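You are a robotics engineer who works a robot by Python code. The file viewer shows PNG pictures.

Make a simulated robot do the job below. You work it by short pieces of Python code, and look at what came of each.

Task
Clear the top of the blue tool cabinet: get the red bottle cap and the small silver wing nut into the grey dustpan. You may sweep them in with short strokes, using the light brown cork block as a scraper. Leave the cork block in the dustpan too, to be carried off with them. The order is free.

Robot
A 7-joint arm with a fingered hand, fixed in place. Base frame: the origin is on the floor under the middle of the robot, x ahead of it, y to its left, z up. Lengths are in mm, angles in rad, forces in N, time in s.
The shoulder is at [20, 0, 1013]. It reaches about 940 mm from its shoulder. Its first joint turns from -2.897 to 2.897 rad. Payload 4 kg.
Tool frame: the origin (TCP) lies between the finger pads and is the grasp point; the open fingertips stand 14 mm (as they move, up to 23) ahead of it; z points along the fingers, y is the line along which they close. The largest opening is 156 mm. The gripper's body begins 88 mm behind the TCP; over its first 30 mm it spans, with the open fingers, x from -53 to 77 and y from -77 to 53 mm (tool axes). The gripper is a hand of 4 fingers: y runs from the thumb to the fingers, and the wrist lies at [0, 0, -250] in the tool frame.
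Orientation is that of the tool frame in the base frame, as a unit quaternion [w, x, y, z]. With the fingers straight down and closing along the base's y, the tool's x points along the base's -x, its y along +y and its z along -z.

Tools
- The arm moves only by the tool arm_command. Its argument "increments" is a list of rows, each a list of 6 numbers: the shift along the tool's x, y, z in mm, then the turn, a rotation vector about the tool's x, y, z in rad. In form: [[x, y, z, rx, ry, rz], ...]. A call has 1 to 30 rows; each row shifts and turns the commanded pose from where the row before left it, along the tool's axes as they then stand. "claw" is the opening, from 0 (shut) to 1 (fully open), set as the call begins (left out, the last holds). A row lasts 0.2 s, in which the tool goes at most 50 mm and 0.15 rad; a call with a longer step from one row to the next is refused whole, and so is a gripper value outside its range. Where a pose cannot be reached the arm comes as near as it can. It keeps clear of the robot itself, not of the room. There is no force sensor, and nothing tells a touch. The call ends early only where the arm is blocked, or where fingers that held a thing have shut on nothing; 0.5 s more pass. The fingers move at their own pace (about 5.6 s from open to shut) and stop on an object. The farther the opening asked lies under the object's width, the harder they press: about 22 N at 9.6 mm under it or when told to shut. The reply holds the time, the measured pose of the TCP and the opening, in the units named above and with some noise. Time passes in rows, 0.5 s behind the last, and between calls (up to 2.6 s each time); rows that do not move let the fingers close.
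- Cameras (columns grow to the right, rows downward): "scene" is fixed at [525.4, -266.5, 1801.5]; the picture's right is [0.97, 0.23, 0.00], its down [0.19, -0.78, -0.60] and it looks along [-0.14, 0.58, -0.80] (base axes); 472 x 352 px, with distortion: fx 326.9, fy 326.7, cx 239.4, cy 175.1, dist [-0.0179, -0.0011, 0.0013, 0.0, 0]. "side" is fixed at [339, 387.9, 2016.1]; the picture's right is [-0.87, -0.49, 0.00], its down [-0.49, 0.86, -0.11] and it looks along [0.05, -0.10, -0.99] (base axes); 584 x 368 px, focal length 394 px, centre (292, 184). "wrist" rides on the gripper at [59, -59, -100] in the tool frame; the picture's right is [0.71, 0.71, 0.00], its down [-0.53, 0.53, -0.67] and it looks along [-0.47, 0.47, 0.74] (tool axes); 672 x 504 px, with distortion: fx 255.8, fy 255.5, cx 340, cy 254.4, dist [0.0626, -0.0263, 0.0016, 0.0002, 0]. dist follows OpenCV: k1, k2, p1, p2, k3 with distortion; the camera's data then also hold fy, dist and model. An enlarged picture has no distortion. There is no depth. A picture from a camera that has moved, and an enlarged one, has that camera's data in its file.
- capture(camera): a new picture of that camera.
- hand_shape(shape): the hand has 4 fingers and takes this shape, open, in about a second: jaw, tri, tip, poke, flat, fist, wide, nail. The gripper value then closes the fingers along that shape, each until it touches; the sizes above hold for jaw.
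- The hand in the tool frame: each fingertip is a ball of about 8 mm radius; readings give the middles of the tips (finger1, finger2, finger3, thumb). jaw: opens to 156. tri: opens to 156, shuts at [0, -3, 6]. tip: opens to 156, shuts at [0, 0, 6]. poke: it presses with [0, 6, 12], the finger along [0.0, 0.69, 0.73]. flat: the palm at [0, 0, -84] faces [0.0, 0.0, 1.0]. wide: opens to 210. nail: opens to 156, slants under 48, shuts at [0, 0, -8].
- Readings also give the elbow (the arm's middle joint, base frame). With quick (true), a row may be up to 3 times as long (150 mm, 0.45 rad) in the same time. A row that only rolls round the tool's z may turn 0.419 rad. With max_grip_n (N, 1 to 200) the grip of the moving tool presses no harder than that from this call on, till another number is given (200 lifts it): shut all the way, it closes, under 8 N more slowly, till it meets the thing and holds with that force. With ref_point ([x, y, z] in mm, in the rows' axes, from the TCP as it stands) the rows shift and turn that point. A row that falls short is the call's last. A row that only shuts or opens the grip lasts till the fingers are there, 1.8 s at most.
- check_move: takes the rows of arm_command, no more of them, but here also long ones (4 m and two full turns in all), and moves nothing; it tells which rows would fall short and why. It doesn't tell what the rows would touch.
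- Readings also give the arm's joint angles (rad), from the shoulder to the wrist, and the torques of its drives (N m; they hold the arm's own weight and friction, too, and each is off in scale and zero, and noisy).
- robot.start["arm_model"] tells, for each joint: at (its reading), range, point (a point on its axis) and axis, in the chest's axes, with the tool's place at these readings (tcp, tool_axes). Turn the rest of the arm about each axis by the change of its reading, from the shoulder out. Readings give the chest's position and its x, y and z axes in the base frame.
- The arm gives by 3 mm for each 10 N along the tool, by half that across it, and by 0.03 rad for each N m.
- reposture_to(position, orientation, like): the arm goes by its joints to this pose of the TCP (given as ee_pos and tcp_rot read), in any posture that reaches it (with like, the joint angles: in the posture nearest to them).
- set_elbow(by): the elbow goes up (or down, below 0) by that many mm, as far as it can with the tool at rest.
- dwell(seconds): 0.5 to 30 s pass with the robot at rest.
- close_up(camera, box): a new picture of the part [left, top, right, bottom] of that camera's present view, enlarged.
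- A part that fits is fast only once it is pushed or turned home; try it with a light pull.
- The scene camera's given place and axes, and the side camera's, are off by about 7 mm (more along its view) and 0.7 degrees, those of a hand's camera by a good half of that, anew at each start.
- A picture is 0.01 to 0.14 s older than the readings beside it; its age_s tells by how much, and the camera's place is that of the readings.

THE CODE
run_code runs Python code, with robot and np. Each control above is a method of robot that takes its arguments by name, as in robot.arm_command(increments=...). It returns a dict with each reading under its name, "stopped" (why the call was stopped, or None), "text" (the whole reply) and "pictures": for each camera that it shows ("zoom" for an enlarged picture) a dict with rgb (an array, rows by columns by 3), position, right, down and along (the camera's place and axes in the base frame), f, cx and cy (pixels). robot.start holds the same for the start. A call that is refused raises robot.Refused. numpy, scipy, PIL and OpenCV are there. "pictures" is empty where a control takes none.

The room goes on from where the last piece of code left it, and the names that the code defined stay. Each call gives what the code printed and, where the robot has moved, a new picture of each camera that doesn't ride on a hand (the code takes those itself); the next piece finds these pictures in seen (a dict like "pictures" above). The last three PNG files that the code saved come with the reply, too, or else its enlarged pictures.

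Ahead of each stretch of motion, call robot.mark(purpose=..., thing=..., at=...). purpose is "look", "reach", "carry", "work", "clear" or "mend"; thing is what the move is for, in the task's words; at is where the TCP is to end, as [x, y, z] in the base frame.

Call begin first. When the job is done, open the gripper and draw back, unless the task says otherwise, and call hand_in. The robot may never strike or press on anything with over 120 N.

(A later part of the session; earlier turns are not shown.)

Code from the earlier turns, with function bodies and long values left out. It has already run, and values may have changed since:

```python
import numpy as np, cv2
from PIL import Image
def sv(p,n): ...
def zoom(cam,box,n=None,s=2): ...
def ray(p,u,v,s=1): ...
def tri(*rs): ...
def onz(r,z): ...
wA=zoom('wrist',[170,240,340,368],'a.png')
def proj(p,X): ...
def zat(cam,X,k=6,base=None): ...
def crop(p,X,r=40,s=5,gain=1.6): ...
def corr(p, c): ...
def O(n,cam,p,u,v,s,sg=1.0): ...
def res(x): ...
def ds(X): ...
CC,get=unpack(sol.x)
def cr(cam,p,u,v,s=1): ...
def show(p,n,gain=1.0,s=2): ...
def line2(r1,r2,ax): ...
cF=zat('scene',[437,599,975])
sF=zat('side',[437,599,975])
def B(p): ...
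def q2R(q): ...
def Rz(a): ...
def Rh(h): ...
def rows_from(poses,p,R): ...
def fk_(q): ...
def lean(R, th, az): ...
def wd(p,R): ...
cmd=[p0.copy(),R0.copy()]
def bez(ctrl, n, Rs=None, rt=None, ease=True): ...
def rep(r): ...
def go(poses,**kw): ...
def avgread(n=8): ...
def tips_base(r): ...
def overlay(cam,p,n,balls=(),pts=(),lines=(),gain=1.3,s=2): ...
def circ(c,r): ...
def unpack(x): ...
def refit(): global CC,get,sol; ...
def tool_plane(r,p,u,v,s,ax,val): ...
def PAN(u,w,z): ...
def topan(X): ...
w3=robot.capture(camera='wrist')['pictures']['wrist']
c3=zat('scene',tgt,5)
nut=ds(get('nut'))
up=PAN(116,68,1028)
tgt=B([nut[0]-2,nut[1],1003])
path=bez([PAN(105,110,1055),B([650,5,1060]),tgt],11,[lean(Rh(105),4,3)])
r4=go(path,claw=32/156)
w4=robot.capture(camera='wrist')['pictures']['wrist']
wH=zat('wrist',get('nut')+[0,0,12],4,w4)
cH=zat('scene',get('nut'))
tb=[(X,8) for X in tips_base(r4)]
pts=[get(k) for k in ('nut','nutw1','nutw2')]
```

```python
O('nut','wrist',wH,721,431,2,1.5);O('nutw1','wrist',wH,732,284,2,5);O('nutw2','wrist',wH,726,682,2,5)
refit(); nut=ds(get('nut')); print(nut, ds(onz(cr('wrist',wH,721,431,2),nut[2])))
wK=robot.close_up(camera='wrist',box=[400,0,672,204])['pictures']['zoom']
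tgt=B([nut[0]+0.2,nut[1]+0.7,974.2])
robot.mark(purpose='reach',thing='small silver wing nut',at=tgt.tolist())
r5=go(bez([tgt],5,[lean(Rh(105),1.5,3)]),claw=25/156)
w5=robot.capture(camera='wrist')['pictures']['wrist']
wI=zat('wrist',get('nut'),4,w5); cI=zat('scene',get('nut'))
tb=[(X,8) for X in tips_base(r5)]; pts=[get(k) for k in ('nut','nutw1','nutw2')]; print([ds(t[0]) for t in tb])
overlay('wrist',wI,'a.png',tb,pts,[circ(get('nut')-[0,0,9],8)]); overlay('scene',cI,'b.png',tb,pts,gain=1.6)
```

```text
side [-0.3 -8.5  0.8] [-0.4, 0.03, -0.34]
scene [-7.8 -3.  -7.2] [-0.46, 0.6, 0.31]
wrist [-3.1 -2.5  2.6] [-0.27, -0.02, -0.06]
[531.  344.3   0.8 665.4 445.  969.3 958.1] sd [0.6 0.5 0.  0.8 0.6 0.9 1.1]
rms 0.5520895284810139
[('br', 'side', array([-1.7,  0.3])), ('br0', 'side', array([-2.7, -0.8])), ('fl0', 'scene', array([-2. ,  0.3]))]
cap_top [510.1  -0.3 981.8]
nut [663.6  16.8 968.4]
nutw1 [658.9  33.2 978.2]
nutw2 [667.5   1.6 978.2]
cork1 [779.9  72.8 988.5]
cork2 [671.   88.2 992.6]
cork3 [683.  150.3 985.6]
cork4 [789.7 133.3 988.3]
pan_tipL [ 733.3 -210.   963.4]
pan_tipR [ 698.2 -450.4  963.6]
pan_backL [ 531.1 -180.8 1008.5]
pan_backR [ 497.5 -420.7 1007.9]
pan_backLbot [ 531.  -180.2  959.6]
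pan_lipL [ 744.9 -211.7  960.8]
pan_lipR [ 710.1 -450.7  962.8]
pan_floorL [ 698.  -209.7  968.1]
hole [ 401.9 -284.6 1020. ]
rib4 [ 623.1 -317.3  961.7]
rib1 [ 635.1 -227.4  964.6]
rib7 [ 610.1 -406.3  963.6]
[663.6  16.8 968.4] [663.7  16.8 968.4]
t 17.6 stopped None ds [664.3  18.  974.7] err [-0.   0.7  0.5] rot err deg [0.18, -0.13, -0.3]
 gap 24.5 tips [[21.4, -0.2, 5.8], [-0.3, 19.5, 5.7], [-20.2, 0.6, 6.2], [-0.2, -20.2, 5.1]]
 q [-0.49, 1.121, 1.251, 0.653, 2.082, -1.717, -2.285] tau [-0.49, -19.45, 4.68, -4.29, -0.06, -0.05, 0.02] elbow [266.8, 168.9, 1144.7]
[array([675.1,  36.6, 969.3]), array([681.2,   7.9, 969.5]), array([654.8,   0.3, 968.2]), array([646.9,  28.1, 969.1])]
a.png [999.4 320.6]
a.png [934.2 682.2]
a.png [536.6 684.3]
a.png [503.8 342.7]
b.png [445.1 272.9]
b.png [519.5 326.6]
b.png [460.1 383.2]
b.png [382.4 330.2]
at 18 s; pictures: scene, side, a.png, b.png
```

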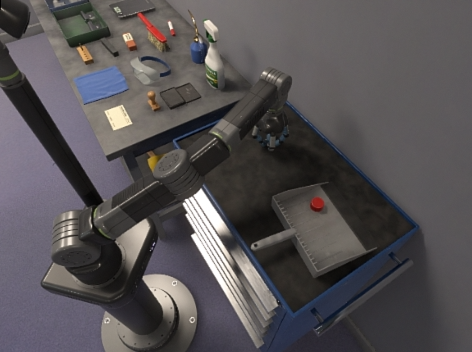

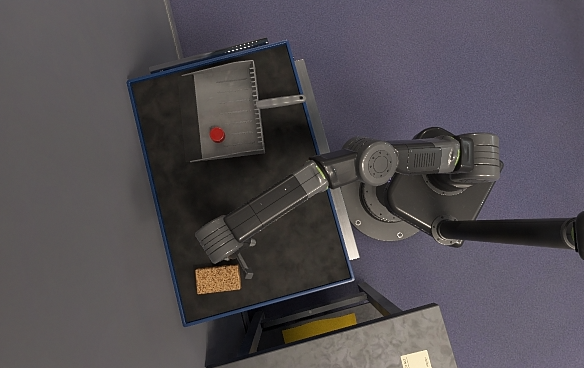

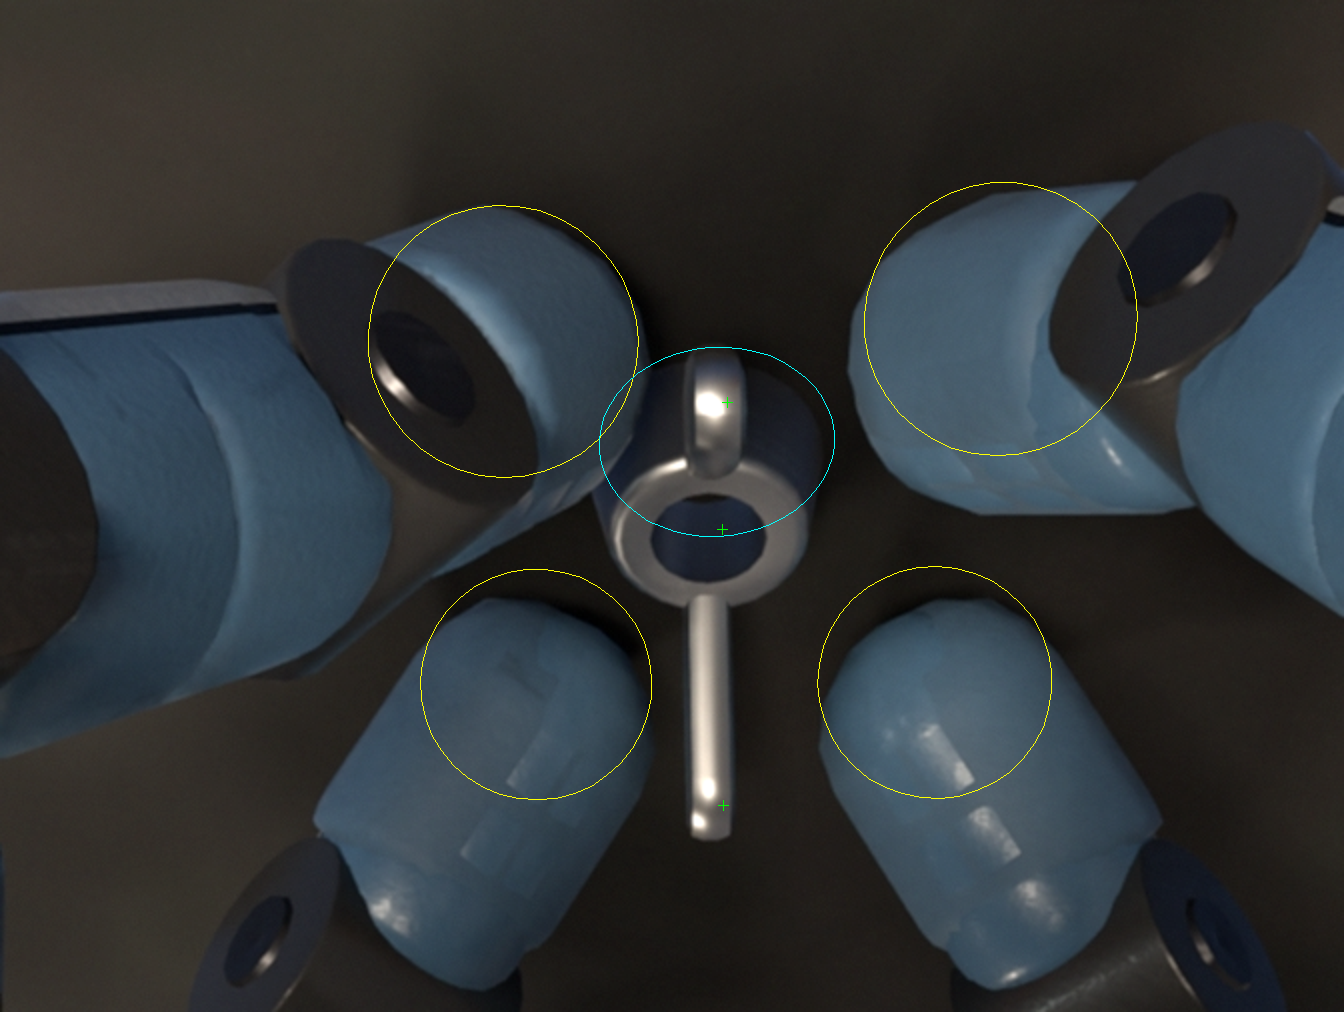

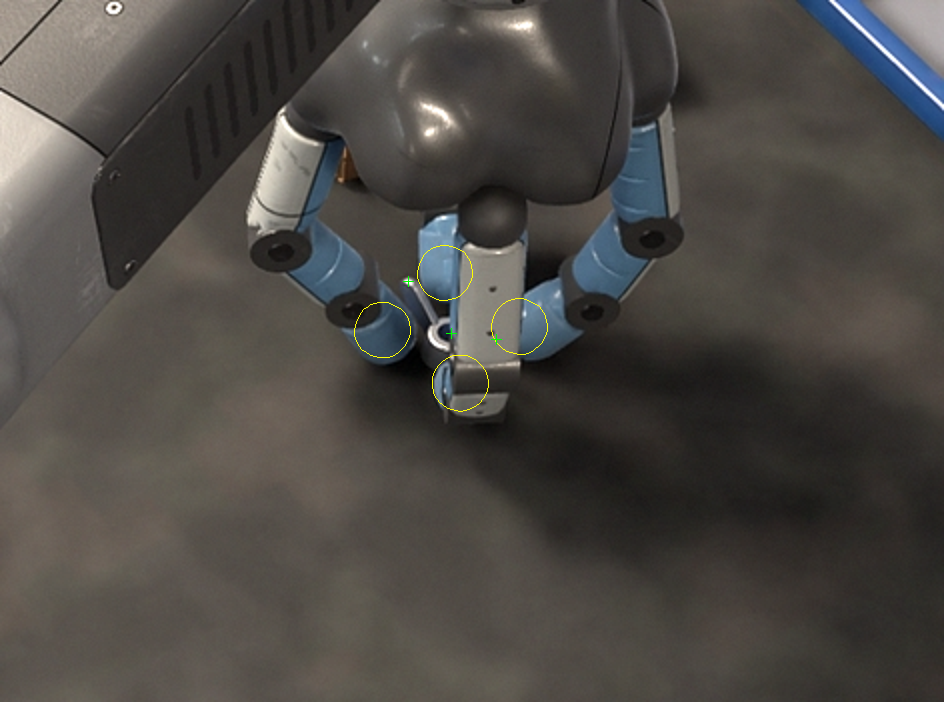

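```python
tgt=cmd[0]+B([-0.8,-0.6,-1.0])
robot.mark(purpose='reach',thing='small silver wing nut',at=tgt.tolist())
r6=go([(tgt,cmd[1]),(tgt,cmd[1])],claw=0,max_grip_n=5); print(r6['text'])
w6=robot.capture(camera='wrist')['pictures']['wrist']
wJ=zat('wrist',get('nut'),4,w6); show(wJ,'a.png',1.4)
sJ=zoom('side',[150,45,340,170],'b.png')
```

```text
t 18.8 stopped None ds [661.9  17.4 976.2] err [-1.2 -0.5  3. ] rot err deg [0.11, -0.22, -0.3]
 gap 11.5 tips [[11.8, -1.0, 5.1], [-0.1, 12.1, 6.6], [-13.1, -0.1, 5.8], [0.3, -13.5, 6.1]]
 q [-0.48, 1.117, 1.253, 0.67, 2.084, -1.712, -2.279] tau [-0.44, -18.57, 4.76, -3.51, 0.24, 0.08, 0.14] elbow [265.8, 169.0, 1143.0]
time: 18.8
ee_pos: [455.7, 480.3, 976.2]
tcp_rot: [0.002, 0.611, 0.792, 0.015]
finger_gap: 11.5
shape: jaw
fingertips: [[11.8, -1.0, 5.1], [-0.1, 12.1, 6.6], [-13.1, -0.1, 5.8], [0.3, -13.5, 6.1]]
joint angles: [-0.48, 1.117, 1.253, 0.67, 2.084, -1.712, -2.279]
joint torques: [-0.44, -18.57, 4.76, -3.51, 0.24, 0.08, 0.14]
elbow: [265.8, 169.0, 1143.0]
joints allow a turn about the tool's z of: [5.411, -0.698]
chest position: [0.0, -0.4, 1012.3]
chest axes: [[1.0, 0.0, 0.0001], [0.0, 1.0, 0.0001], [-0.0001, -0.0001, 1.0]]
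at 19 s; pictures: scene, side, a.png, b.png
```

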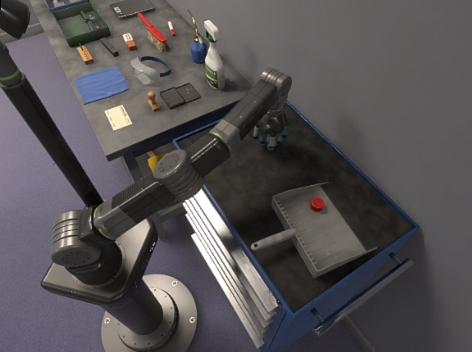

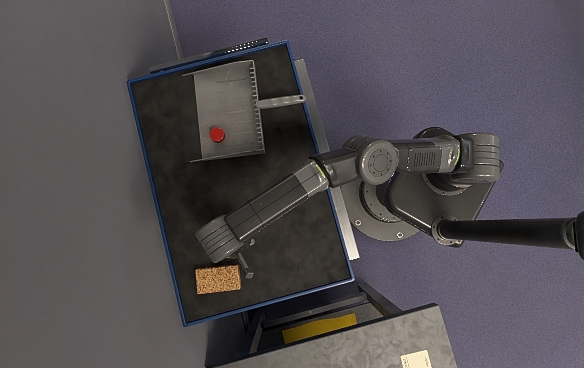

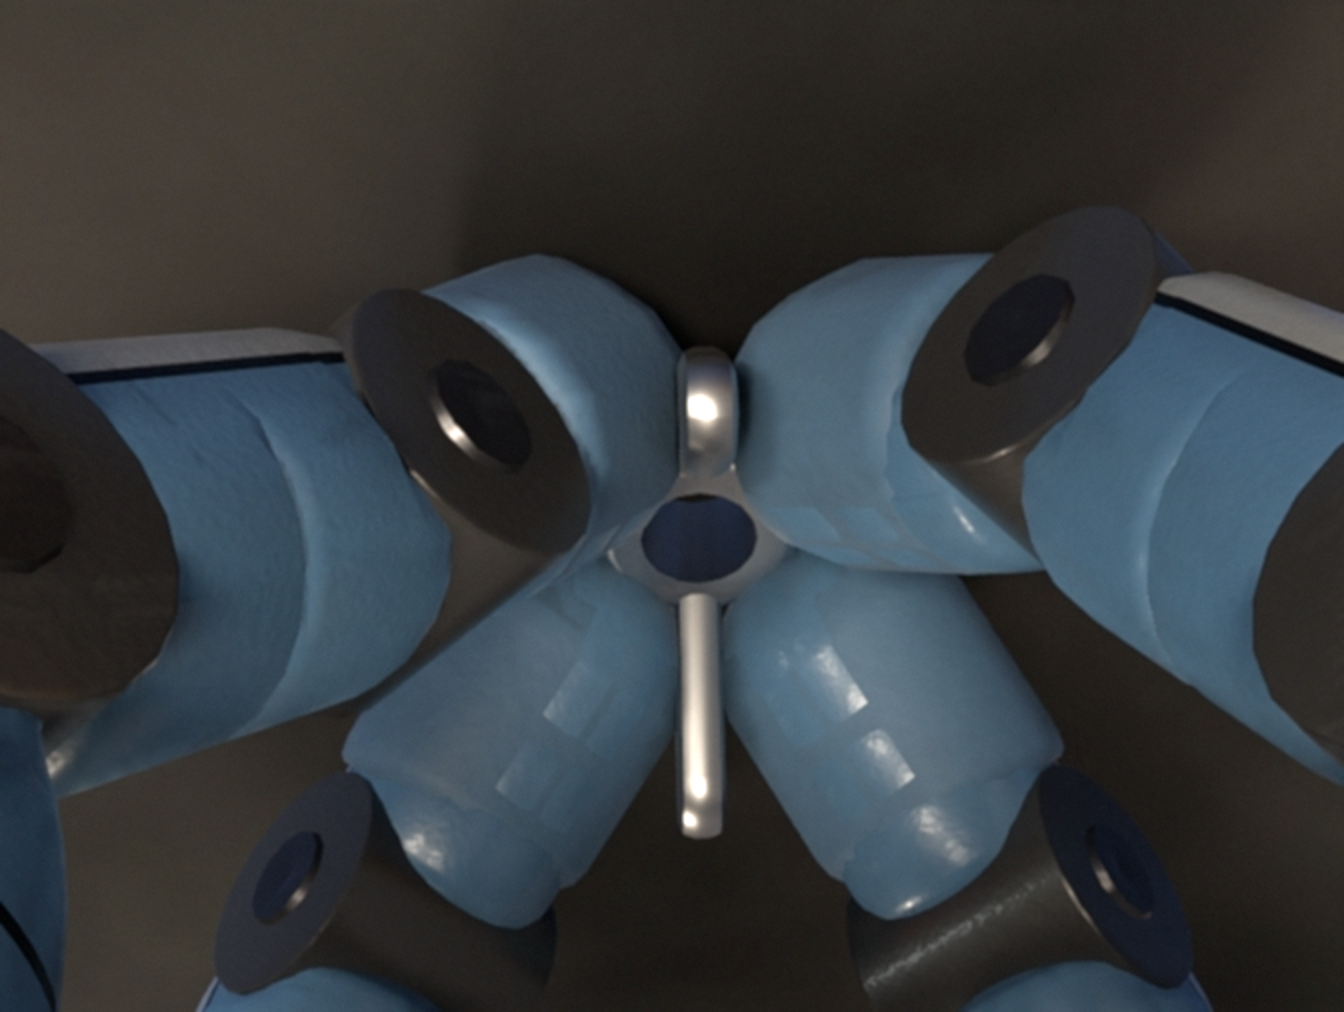

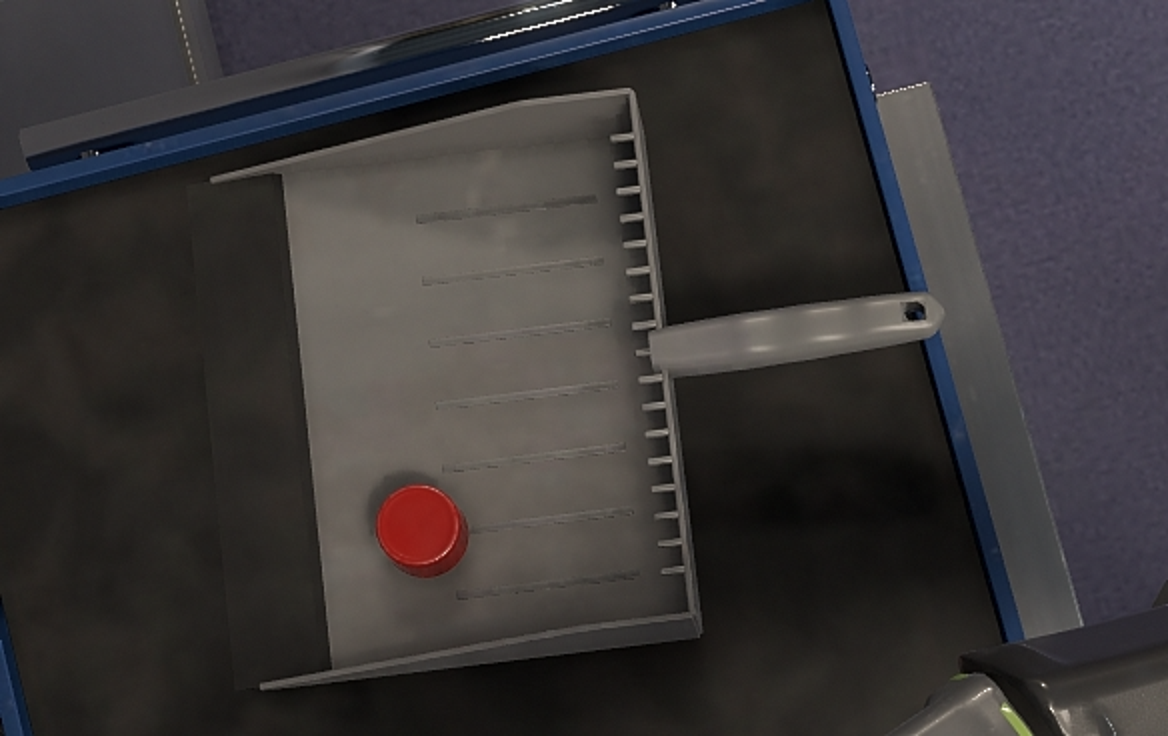

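```python
PO=(ds(get('pan_backL'))+ds(get('pan_backR')))/2; PO[2]=0
print('cap in pan',topan(onz(cr('side',sJ,417,527,2),985)))
tgt=B([658,12,1002])
robot.mark(purpose='carry',thing='small silver wing nut',at=tgt.tolist())
r7=go(bez([B([663,17,990]),tgt],4,[lean(Rh(105),4,3)]))
w7=robot.capture(camera='wrist')['pictures']['wrist']
wJ=zat('wrist',np.array(r7['ee_pos'])-[0,0,6],4,w7); show(wJ,'a.png',1.4)
```

```text
cap in pan [121.1  60.7 985. ]
t 20.0 stopped None ds [ 656.9   12.2 1001.1] err [-0.9 -0.7 -0.9] rot err deg [0.09, -0.11, -0.05]
 gap 10.6 tips [[8.7, 0.5, 5.1], [0.7, 10.3, 5.4], [-10.7, -1.7, 5.3], [-0.3, -10.7, 4.0]]
 q [-0.421, 1.061, 1.283, 0.75, 2.098, -1.691, -2.257] tau [-0.2, -20.79, 6.07, -4.48, 0.13, 0.13, 0.06] elbow [270.1, 151.2, 1162.2]
at 20 s; pictures: scene, side, a.png
```

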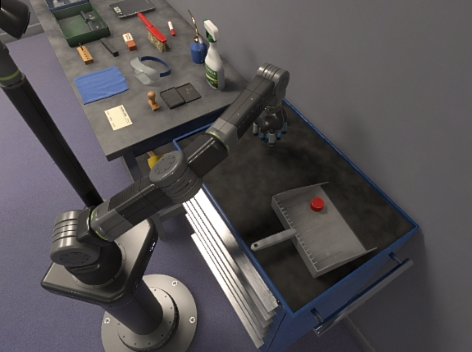

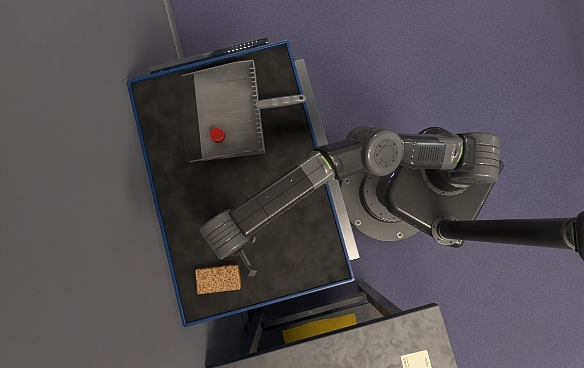

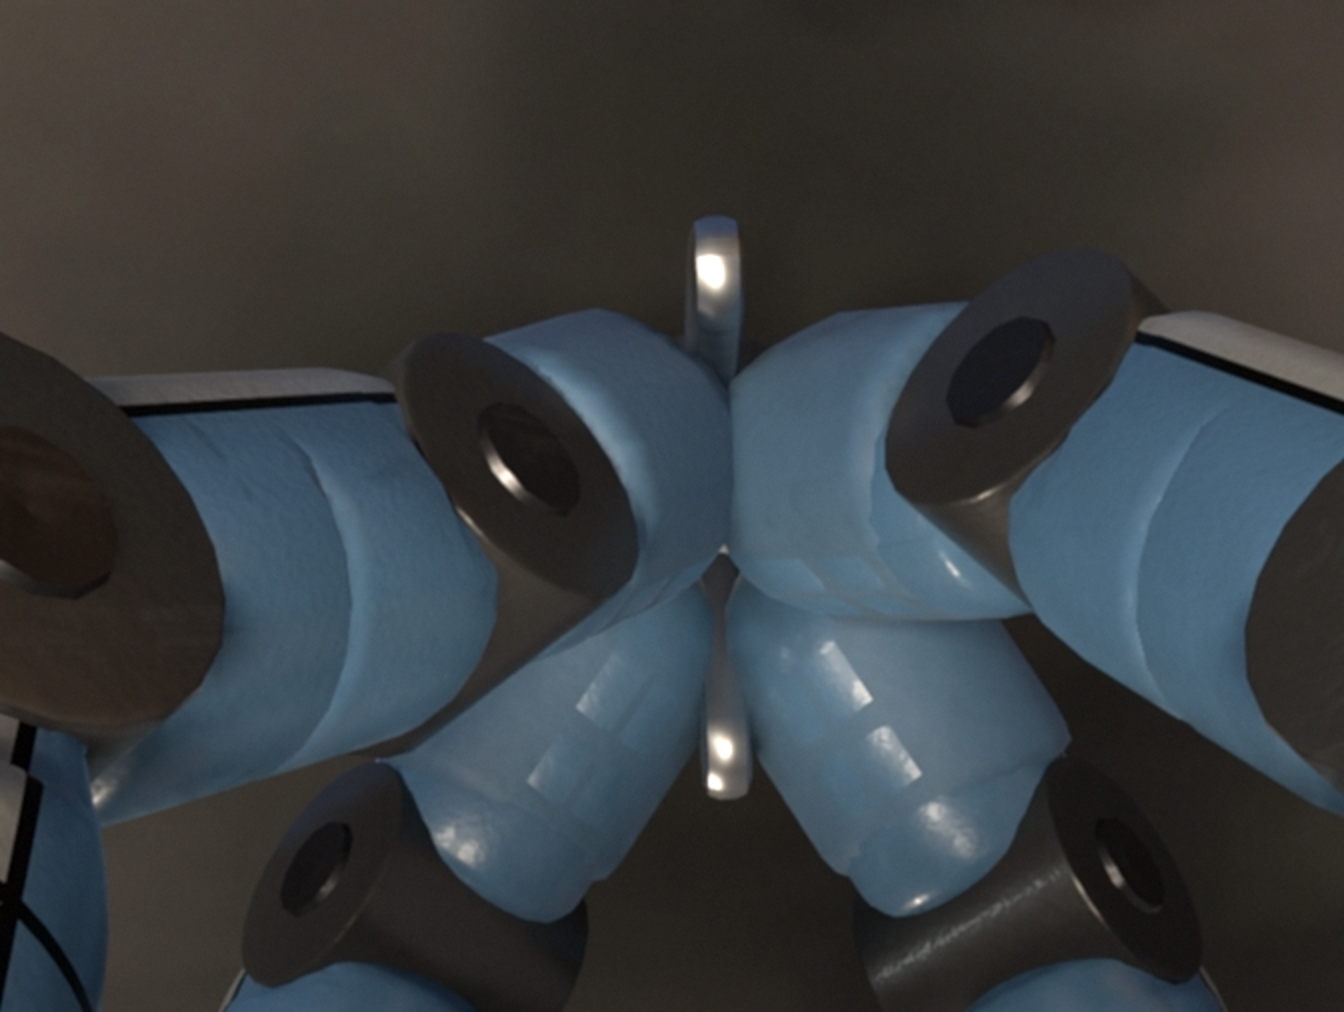

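```python
cJ=zat('scene',np.array(r7['ee_pos'])-[0,0,10]); overlay('scene',cJ,'b.png',pts=pts,gain=2.0,s=3)
show(w7,'c.png',1.3)
R7=q2R(r7['tcp_rot']); e7=np.array(r7['ee_pos']); cd=np.array([1,-1,0])/2**.5
for uv in [(713,268),(726,770)]:
    o,d=cr('wrist',wJ,*uv,2); o=R7.T@(o-e7); d=R7.T@d
    print([(z,round(float((o+d*(z-o[2])/d[2])@cd),1)) for z in (-4,0,4,8,12,16,23)])
print((proj(corr(wJ,CC['wrist']),get('nutw1'))+.5)*2,(proj(corr(wJ,CC['wrist']),get('nutw2'))+.5)*2)
```

```text
[(-4, 25.5), (0, 23.0), (4, 20.6), (8, 18.1), (12, 15.6), (16, 13.1), (23, 8.8)]
[(-4, -12.0), (0, -16.1), (4, -20.2), (8, -24.3), (12, -28.4), (16, -32.5), (23, -39.7)]
[821.2 113.4] [801.9 510.7]
at 20 s; pictures: b.png, c.png
```

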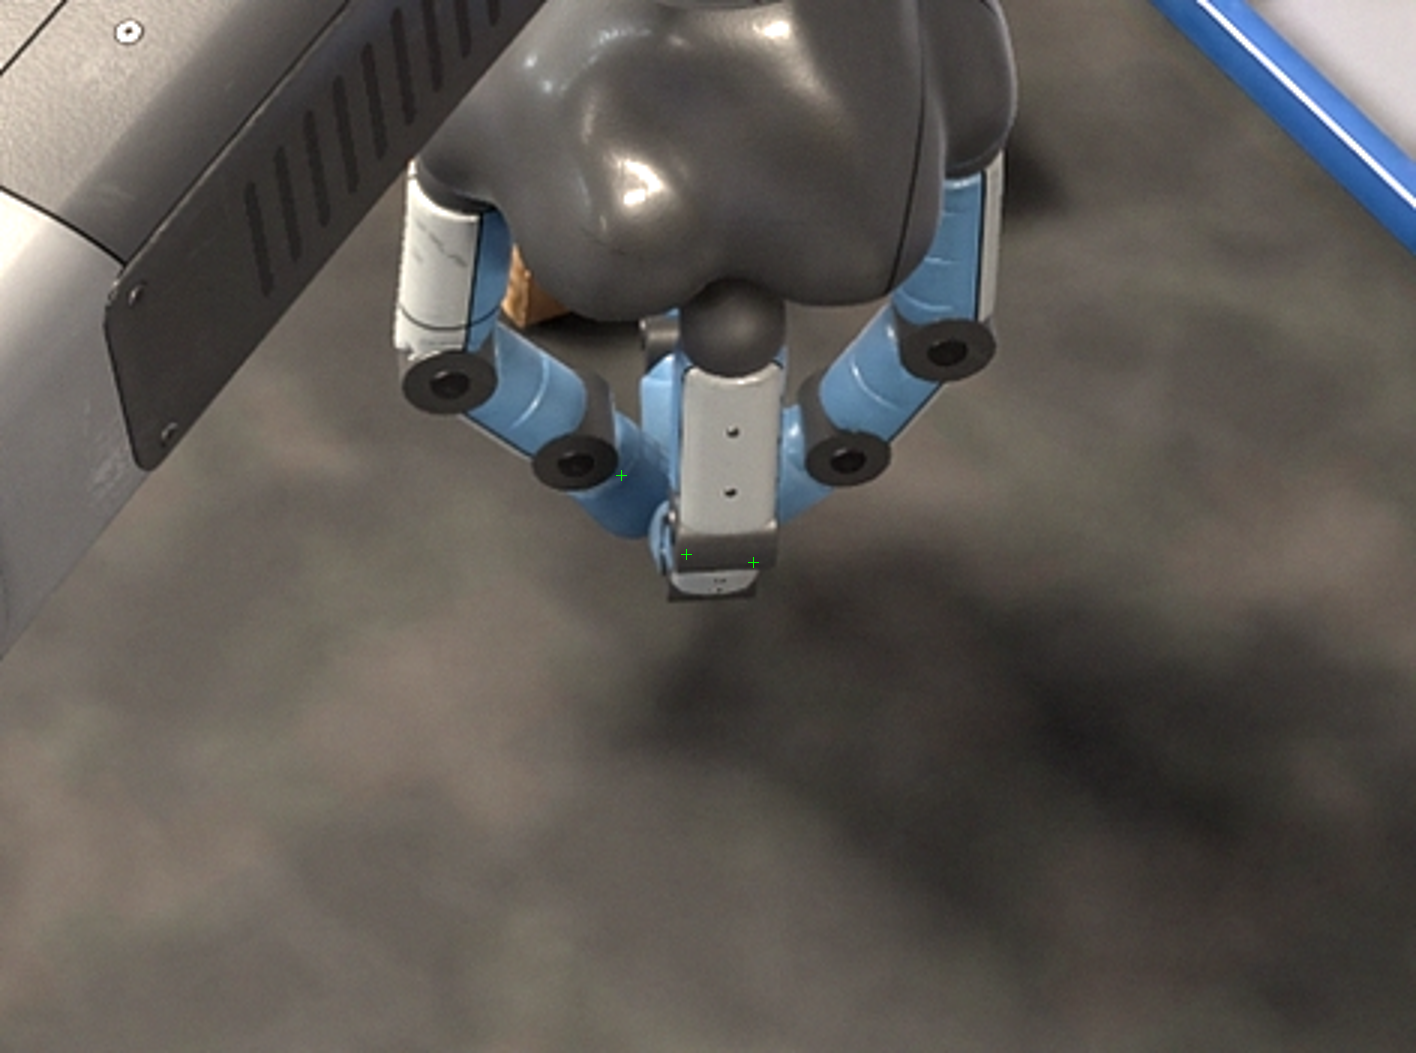

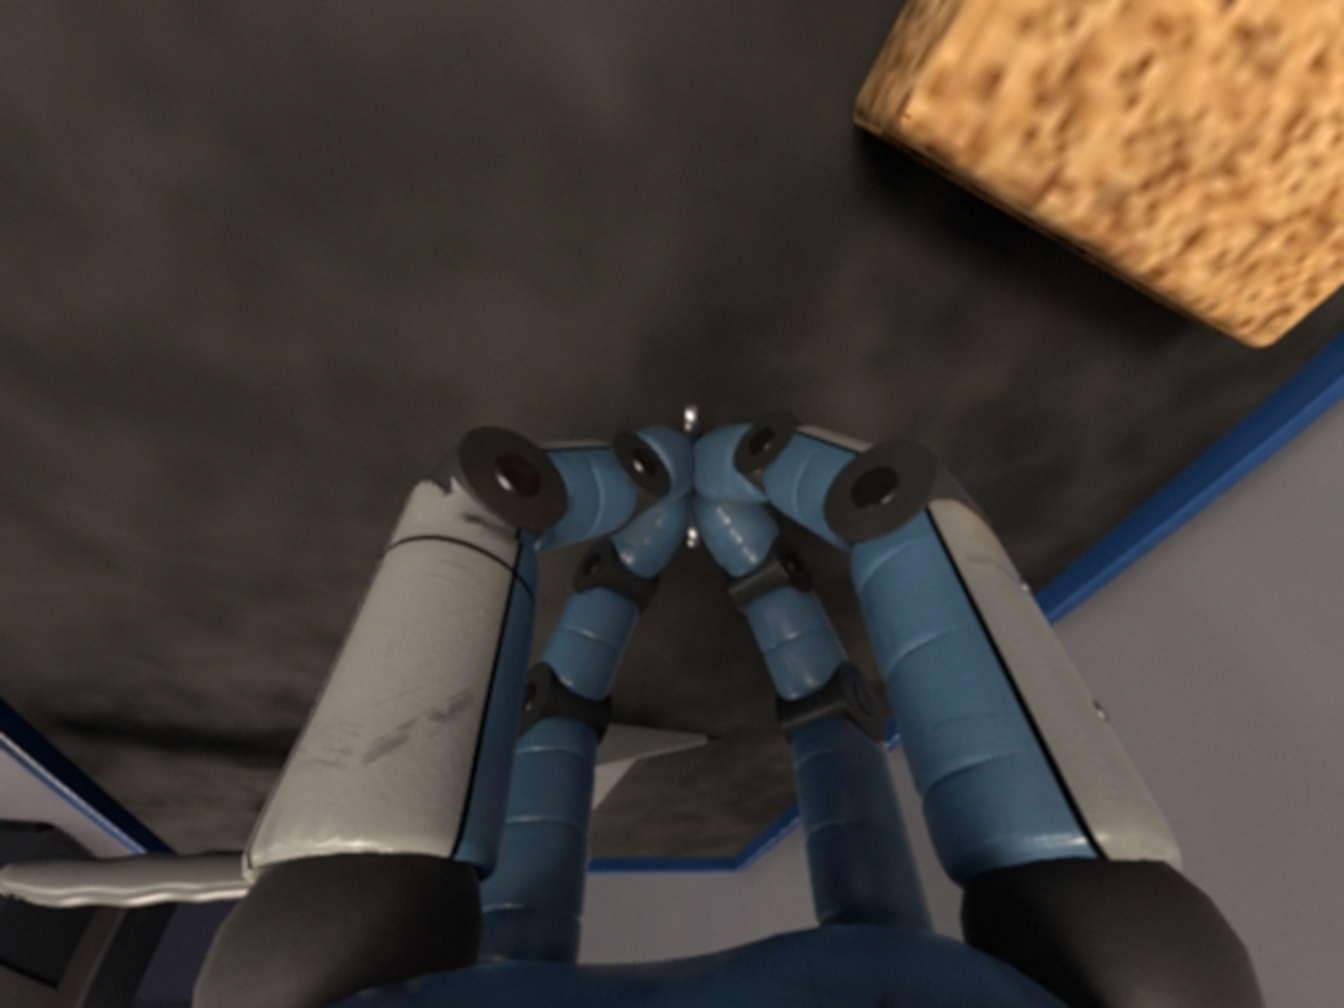

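```python
r=robot.dwell(seconds=0.5); rep(r)
wJ2=zat('wrist',np.array(r7['ee_pos'])-[0,0,6],4,w7); show(wJ2,'a.png',1.4)
```

```text
t 20.7 stopped None ds [ 656.8   12.1 1000.9] err [-0.9 -0.8 -1.1] rot err deg [0.09, -0.11, -0.05]
 gap 10.9 tips [[8.7, 0.5, 5.1], [0.8, 9.5, 5.6], [-10.7, -1.7, 5.3], [-0.3, -10.7, 4.0]]
 q [-0.421, 1.061, 1.283, 0.75, 2.098, -1.691, -2.257] tau [-0.25, -20.16, 5.92, -4.39, -0.02, 0.02, 0.04] elbow [270.1, 151.2, 1162.2]
at 21 s; pictures: scene, side, a.png
```

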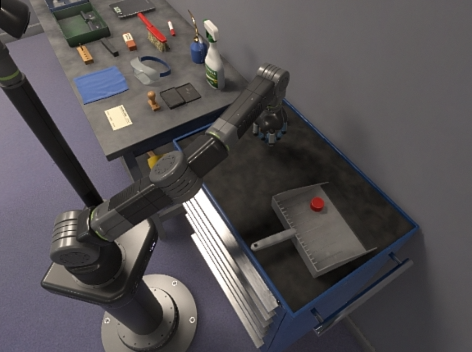

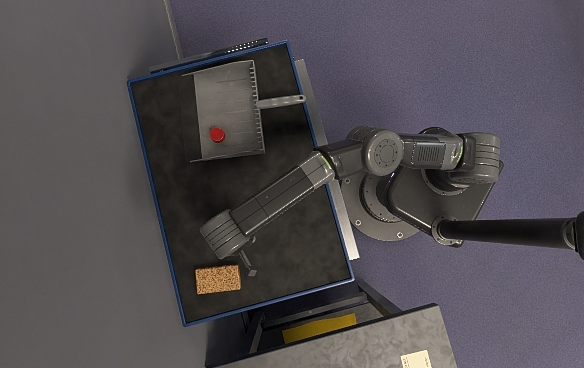

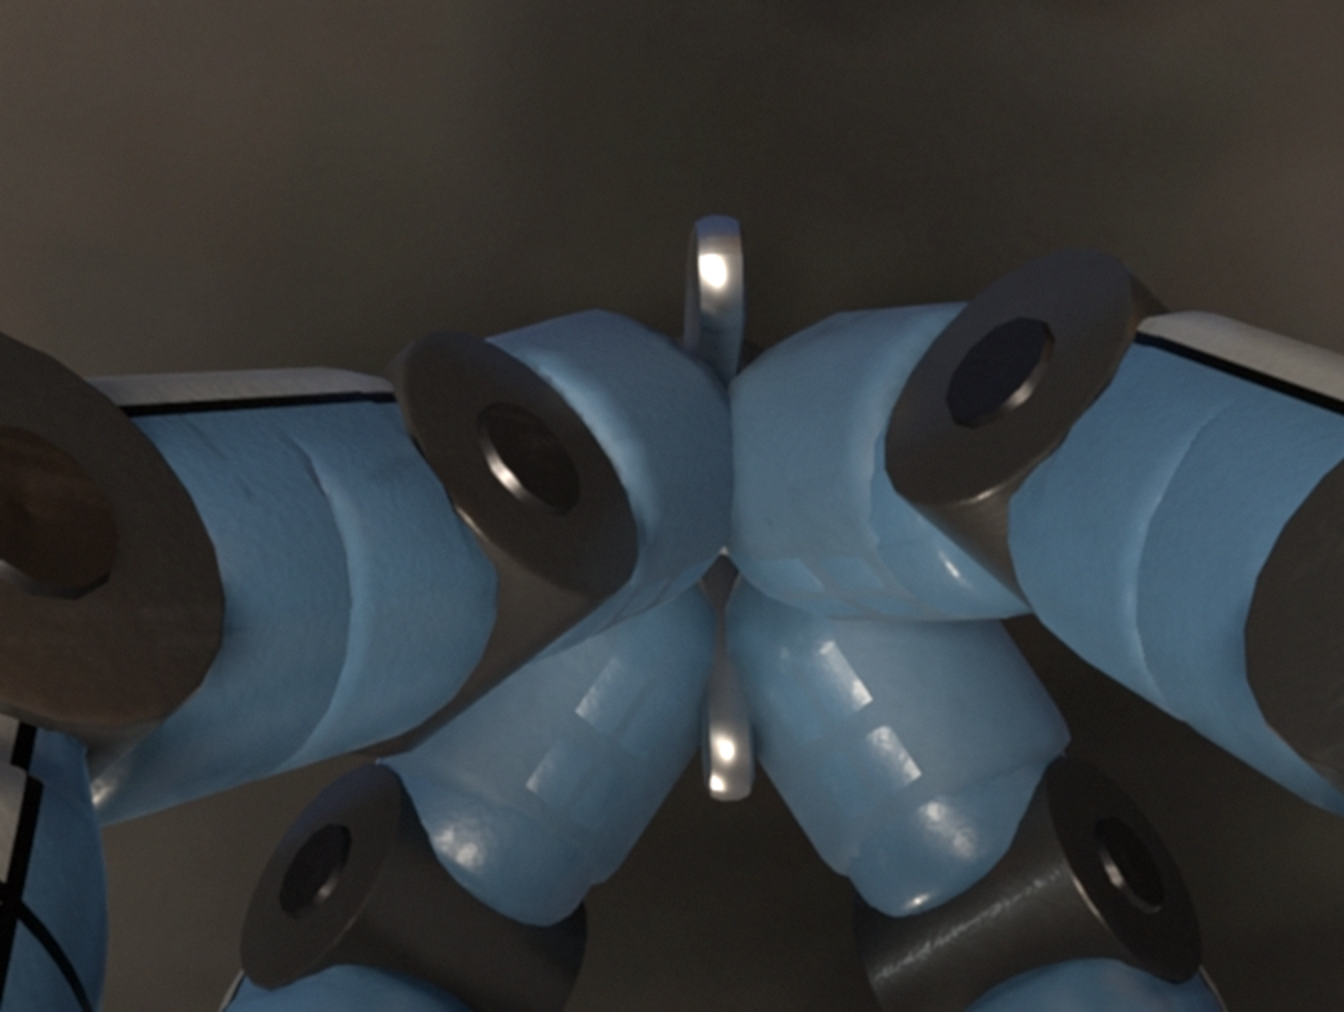

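```python
tgt=PAN(68,66,986.7)
path=bez([B([648,-20,1060]),PAN(72,62,1110),tgt],15,[lean(Rh(94),8,0),lean(Rh(82),9,70)],[0,.4,1])
for p,R in path: print(topan(p),wd(p,R))
assert all(topan(p)[2]>1040 for p,R in path if 98<topan(p)[1]<160)
robot.mark(purpose='carry',thing='small silver wing nut',at=tgt.tolist())
r8=go(path)
w8=robot.capture(camera='wrist')['pictures']['wrist']; show(w8,'a.png',1.2)
wJ=zat('wrist',np.array(r8['ee_pos'])-[0,0,6],4,w8); show(wJ,'b.png',1.4)
show(zat('scene',tgt,6),'c.png',1.5)
```

```text
[  98.   324.8 1008.9] 670.7
[  96.7  314.6 1018.6] 669.7
[  94.9  299.1 1029.2] 667.7
[  92.7  278.8 1039.4] 664.8
[  90.2  254.8 1048.4] 661.3
[  87.4  227.9 1055.8] 657.5
[  84.4  199.2 1060.8] 658.4
[  81.3  169.7 1062.9] 662.7
[  78.2  140.7 1061.3] 666.7
[  75.2  113.6 1054.9] 669.7
[  72.5   91.  1043. ] 670.7
[  70.4   75.6 1026.4] 669.2
[  69.    68.3 1009.1] 666.2
[ 68.3  66.1 995.2] 663.3
[ 68.   66.  986.7] 661.5
t 24.3 stopped None ds [ 590.4 -246.6  986.1] err [ 0.9 -1.5 -0.6] rot err deg [-0.25, 0.04, -0.04]
 gap 10.9 tips [[8.7, 0.5, 5.1], [0.8, 9.5, 5.6], [-10.7, -1.7, 5.3], [-0.3, -10.7, 4.0]]
 q [0.108, 1.075, 1.309, 0.831, 2.257, -1.684, -2.283] tau [-0.28, -19.62, 6.33, -4.29, 0.22, 0.09, 0.1] elbow [313.3, 4.8, 1159.8]
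at 24 s; pictures: scene, side, a.png, b.png, c.png
```

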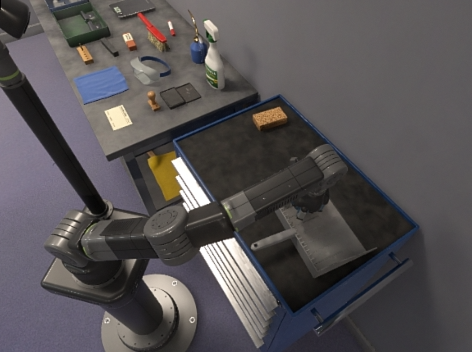

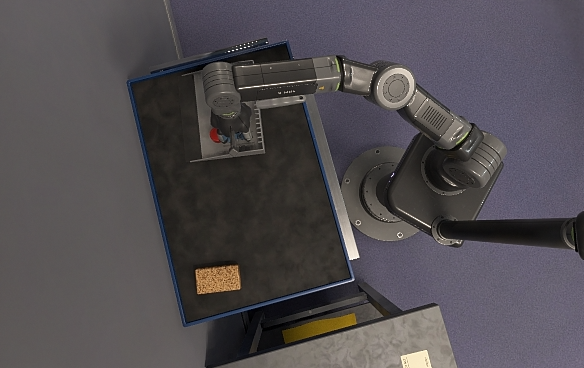

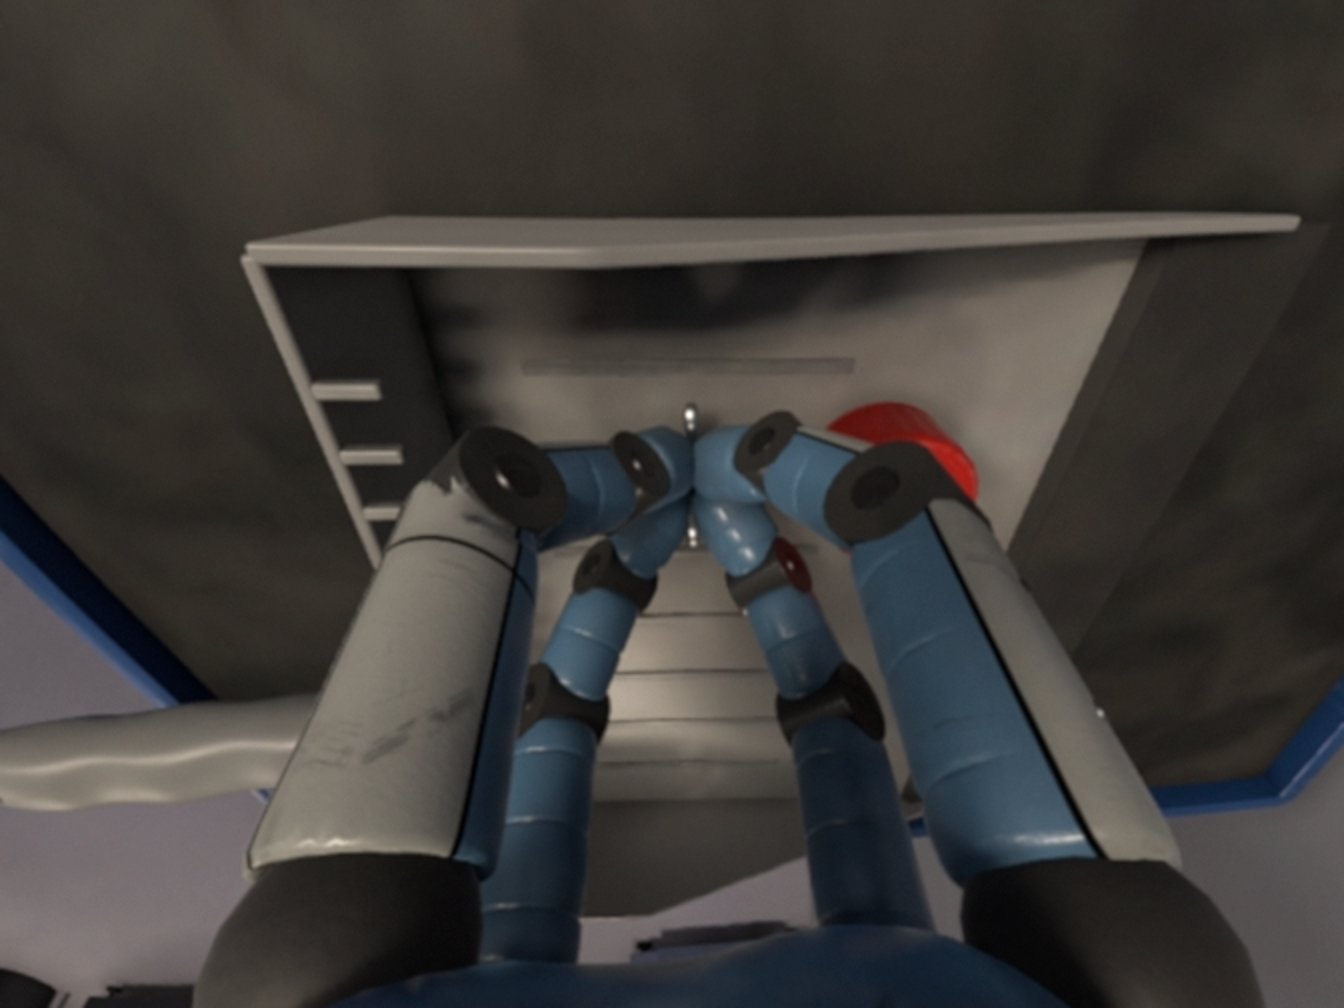

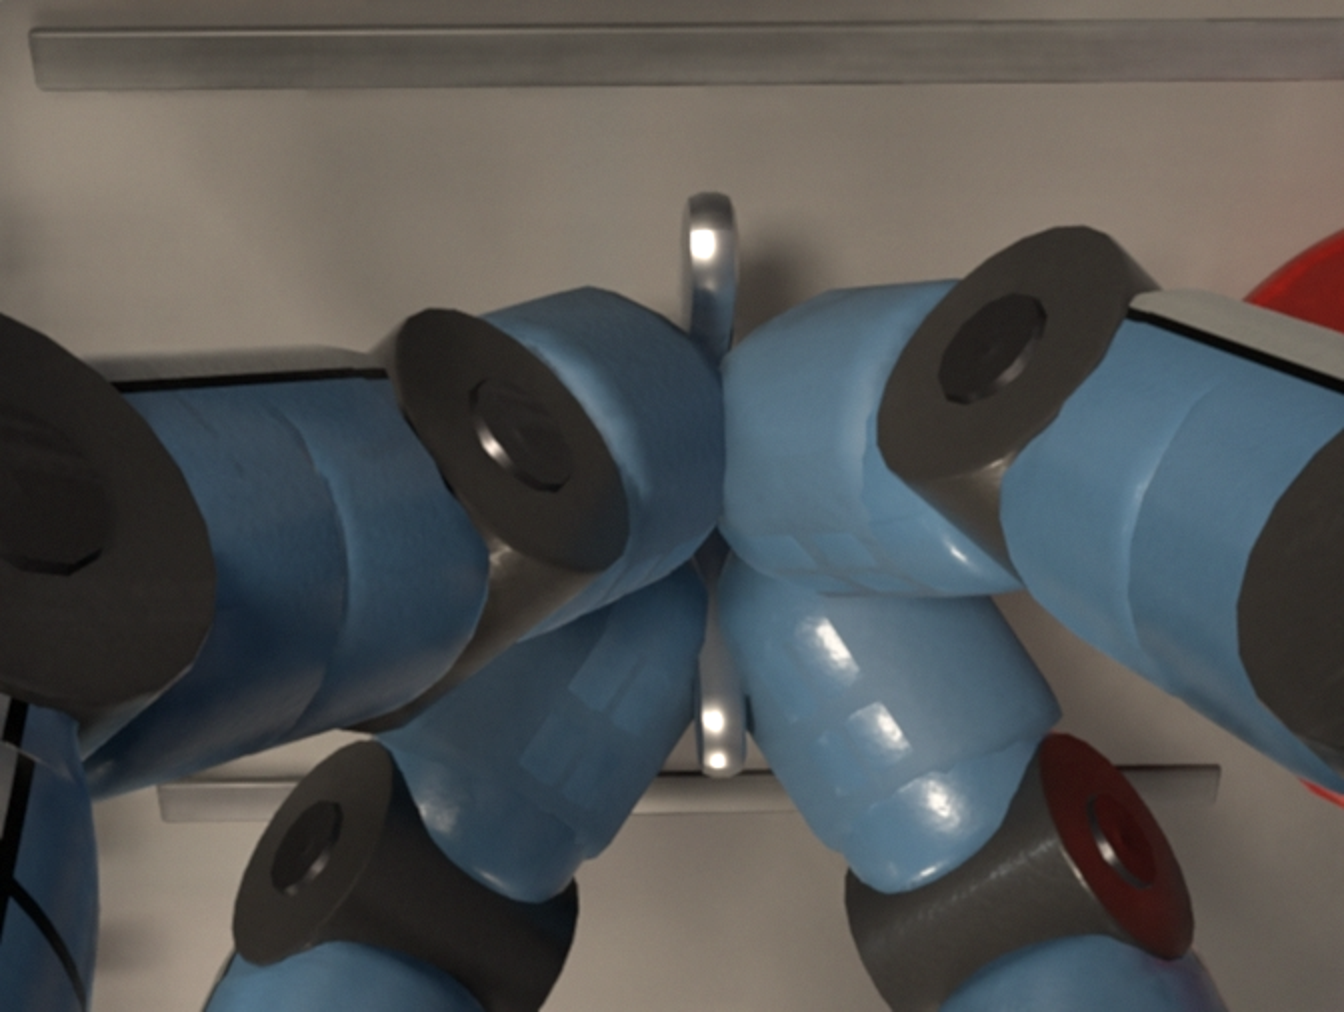

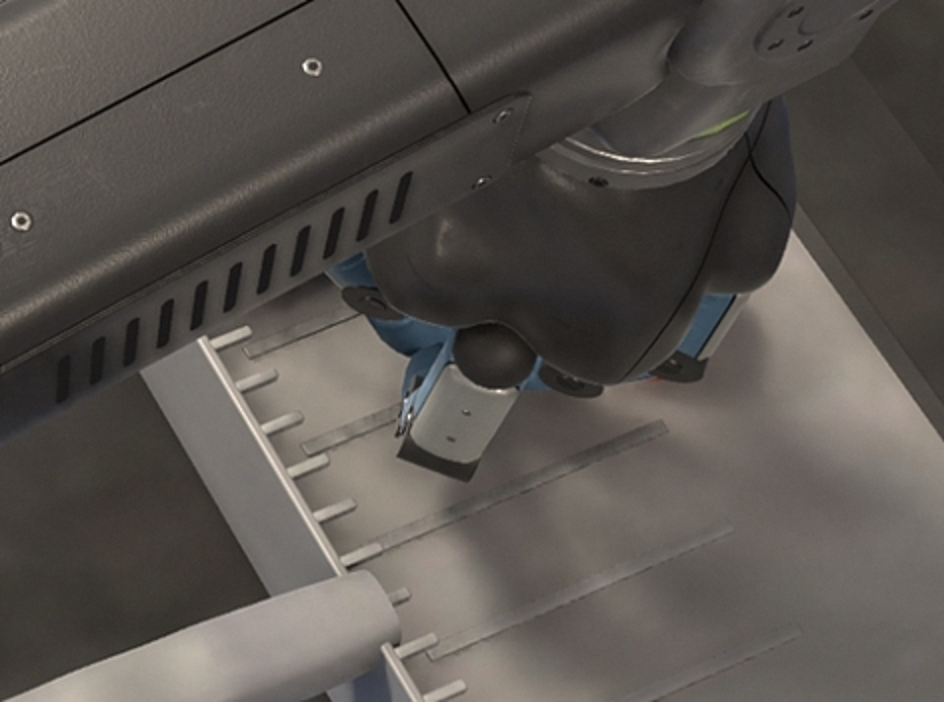

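```python
up=PAN(76,88,1056)
robot.mark(purpose='clear',thing='small silver wing nut',at=up.tolist())
path=[(cmd[0],cmd[1])]+bez([PAN(68,60,1030),up],6,[lean(Rh(90),9,15)]); print([wd(*x) for x in path])
r9=go(path,claw=26/156)
w9=robot.capture(camera='wrist')['pictures']['wrist']
def boxlines(c,ang,L,W,z0,z1):
    a=np.array([np.cos(np.radians(ang)),np.sin(np.radians(ang)),0]); b=np.array([-a[1],a[0],0]); c=np.array([c[0],c[1],0.])
    cs=[c+i*a*L/2+j*b*W/2 for i,j in ((1,1),(1,-1),(-1,-1),(-1,1),(1,1))]; out=[]
    for z in (z0,z1):
        for p,q in zip(cs,cs[1:]): out.append([B(p+(q-p)*t+[0,0,z]) for t in np.linspace(0,1,10)])
    for p in cs[:4]: out.append([B(p+[0,0,z0]),B(p+[0,0,z1])])
    return out
bl_=boxlines((730.6,111),-8.1,111,63,959.5,990.5)
overlay('wrist',wK,'t1.png',lines=bl_,gain=1.0,s=1); overlay('scene',cF,'t2.png',lines=bl_,gain=1.0); overlay('side',sF,'t3.png',lines=bl_,gain=1.0); overlay('wrist',wA,'t4.png',lines=bl_,gain=1.0)
sh=Image.new('RGB',(1400,1000)); sh.paste(Image.open('t1.png'),(0,0)); sh.paste(Image.open('t2.png').crop((150,100,850,600)),(700,0)); sh.paste(Image.open('t3.png').crop((230,100,930,600)),(0,506)); sh.paste(Image.open('t4.png').crop((500,400,1200,900)),(700,506)); sh.save('a.png')
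show(w9,'b.png',1.2); zoom('side',[150,45,340,170],'c.png');
```

```text
[661.5, 661.3, 661.3, 661.2, 660.8, 660.1, 659.5]
t 26.8 stopped None ds [ 599.8 -224.3 1056.9] err [-1.4 -1.5  0.9] rot err deg [0.08, -0.11, -0.17]
 gap 26.1 tips [[20.5, 1.2, 6.3], [-0.1, 21.7, 6.3], [-21.1, -0.1, 6.9], [0.2, -21.8, 5.2]]
 q [0.091, 0.958, 1.356, 0.853, 2.213, -1.667, -2.361] tau [-0.47, -18.63, 6.15, -4.87, 0.04, 0.19, 0.08] elbow [292.6, 11.7, 1195.6]
at 27 s; pictures: scene, side, a.png, b.png, c.png
```

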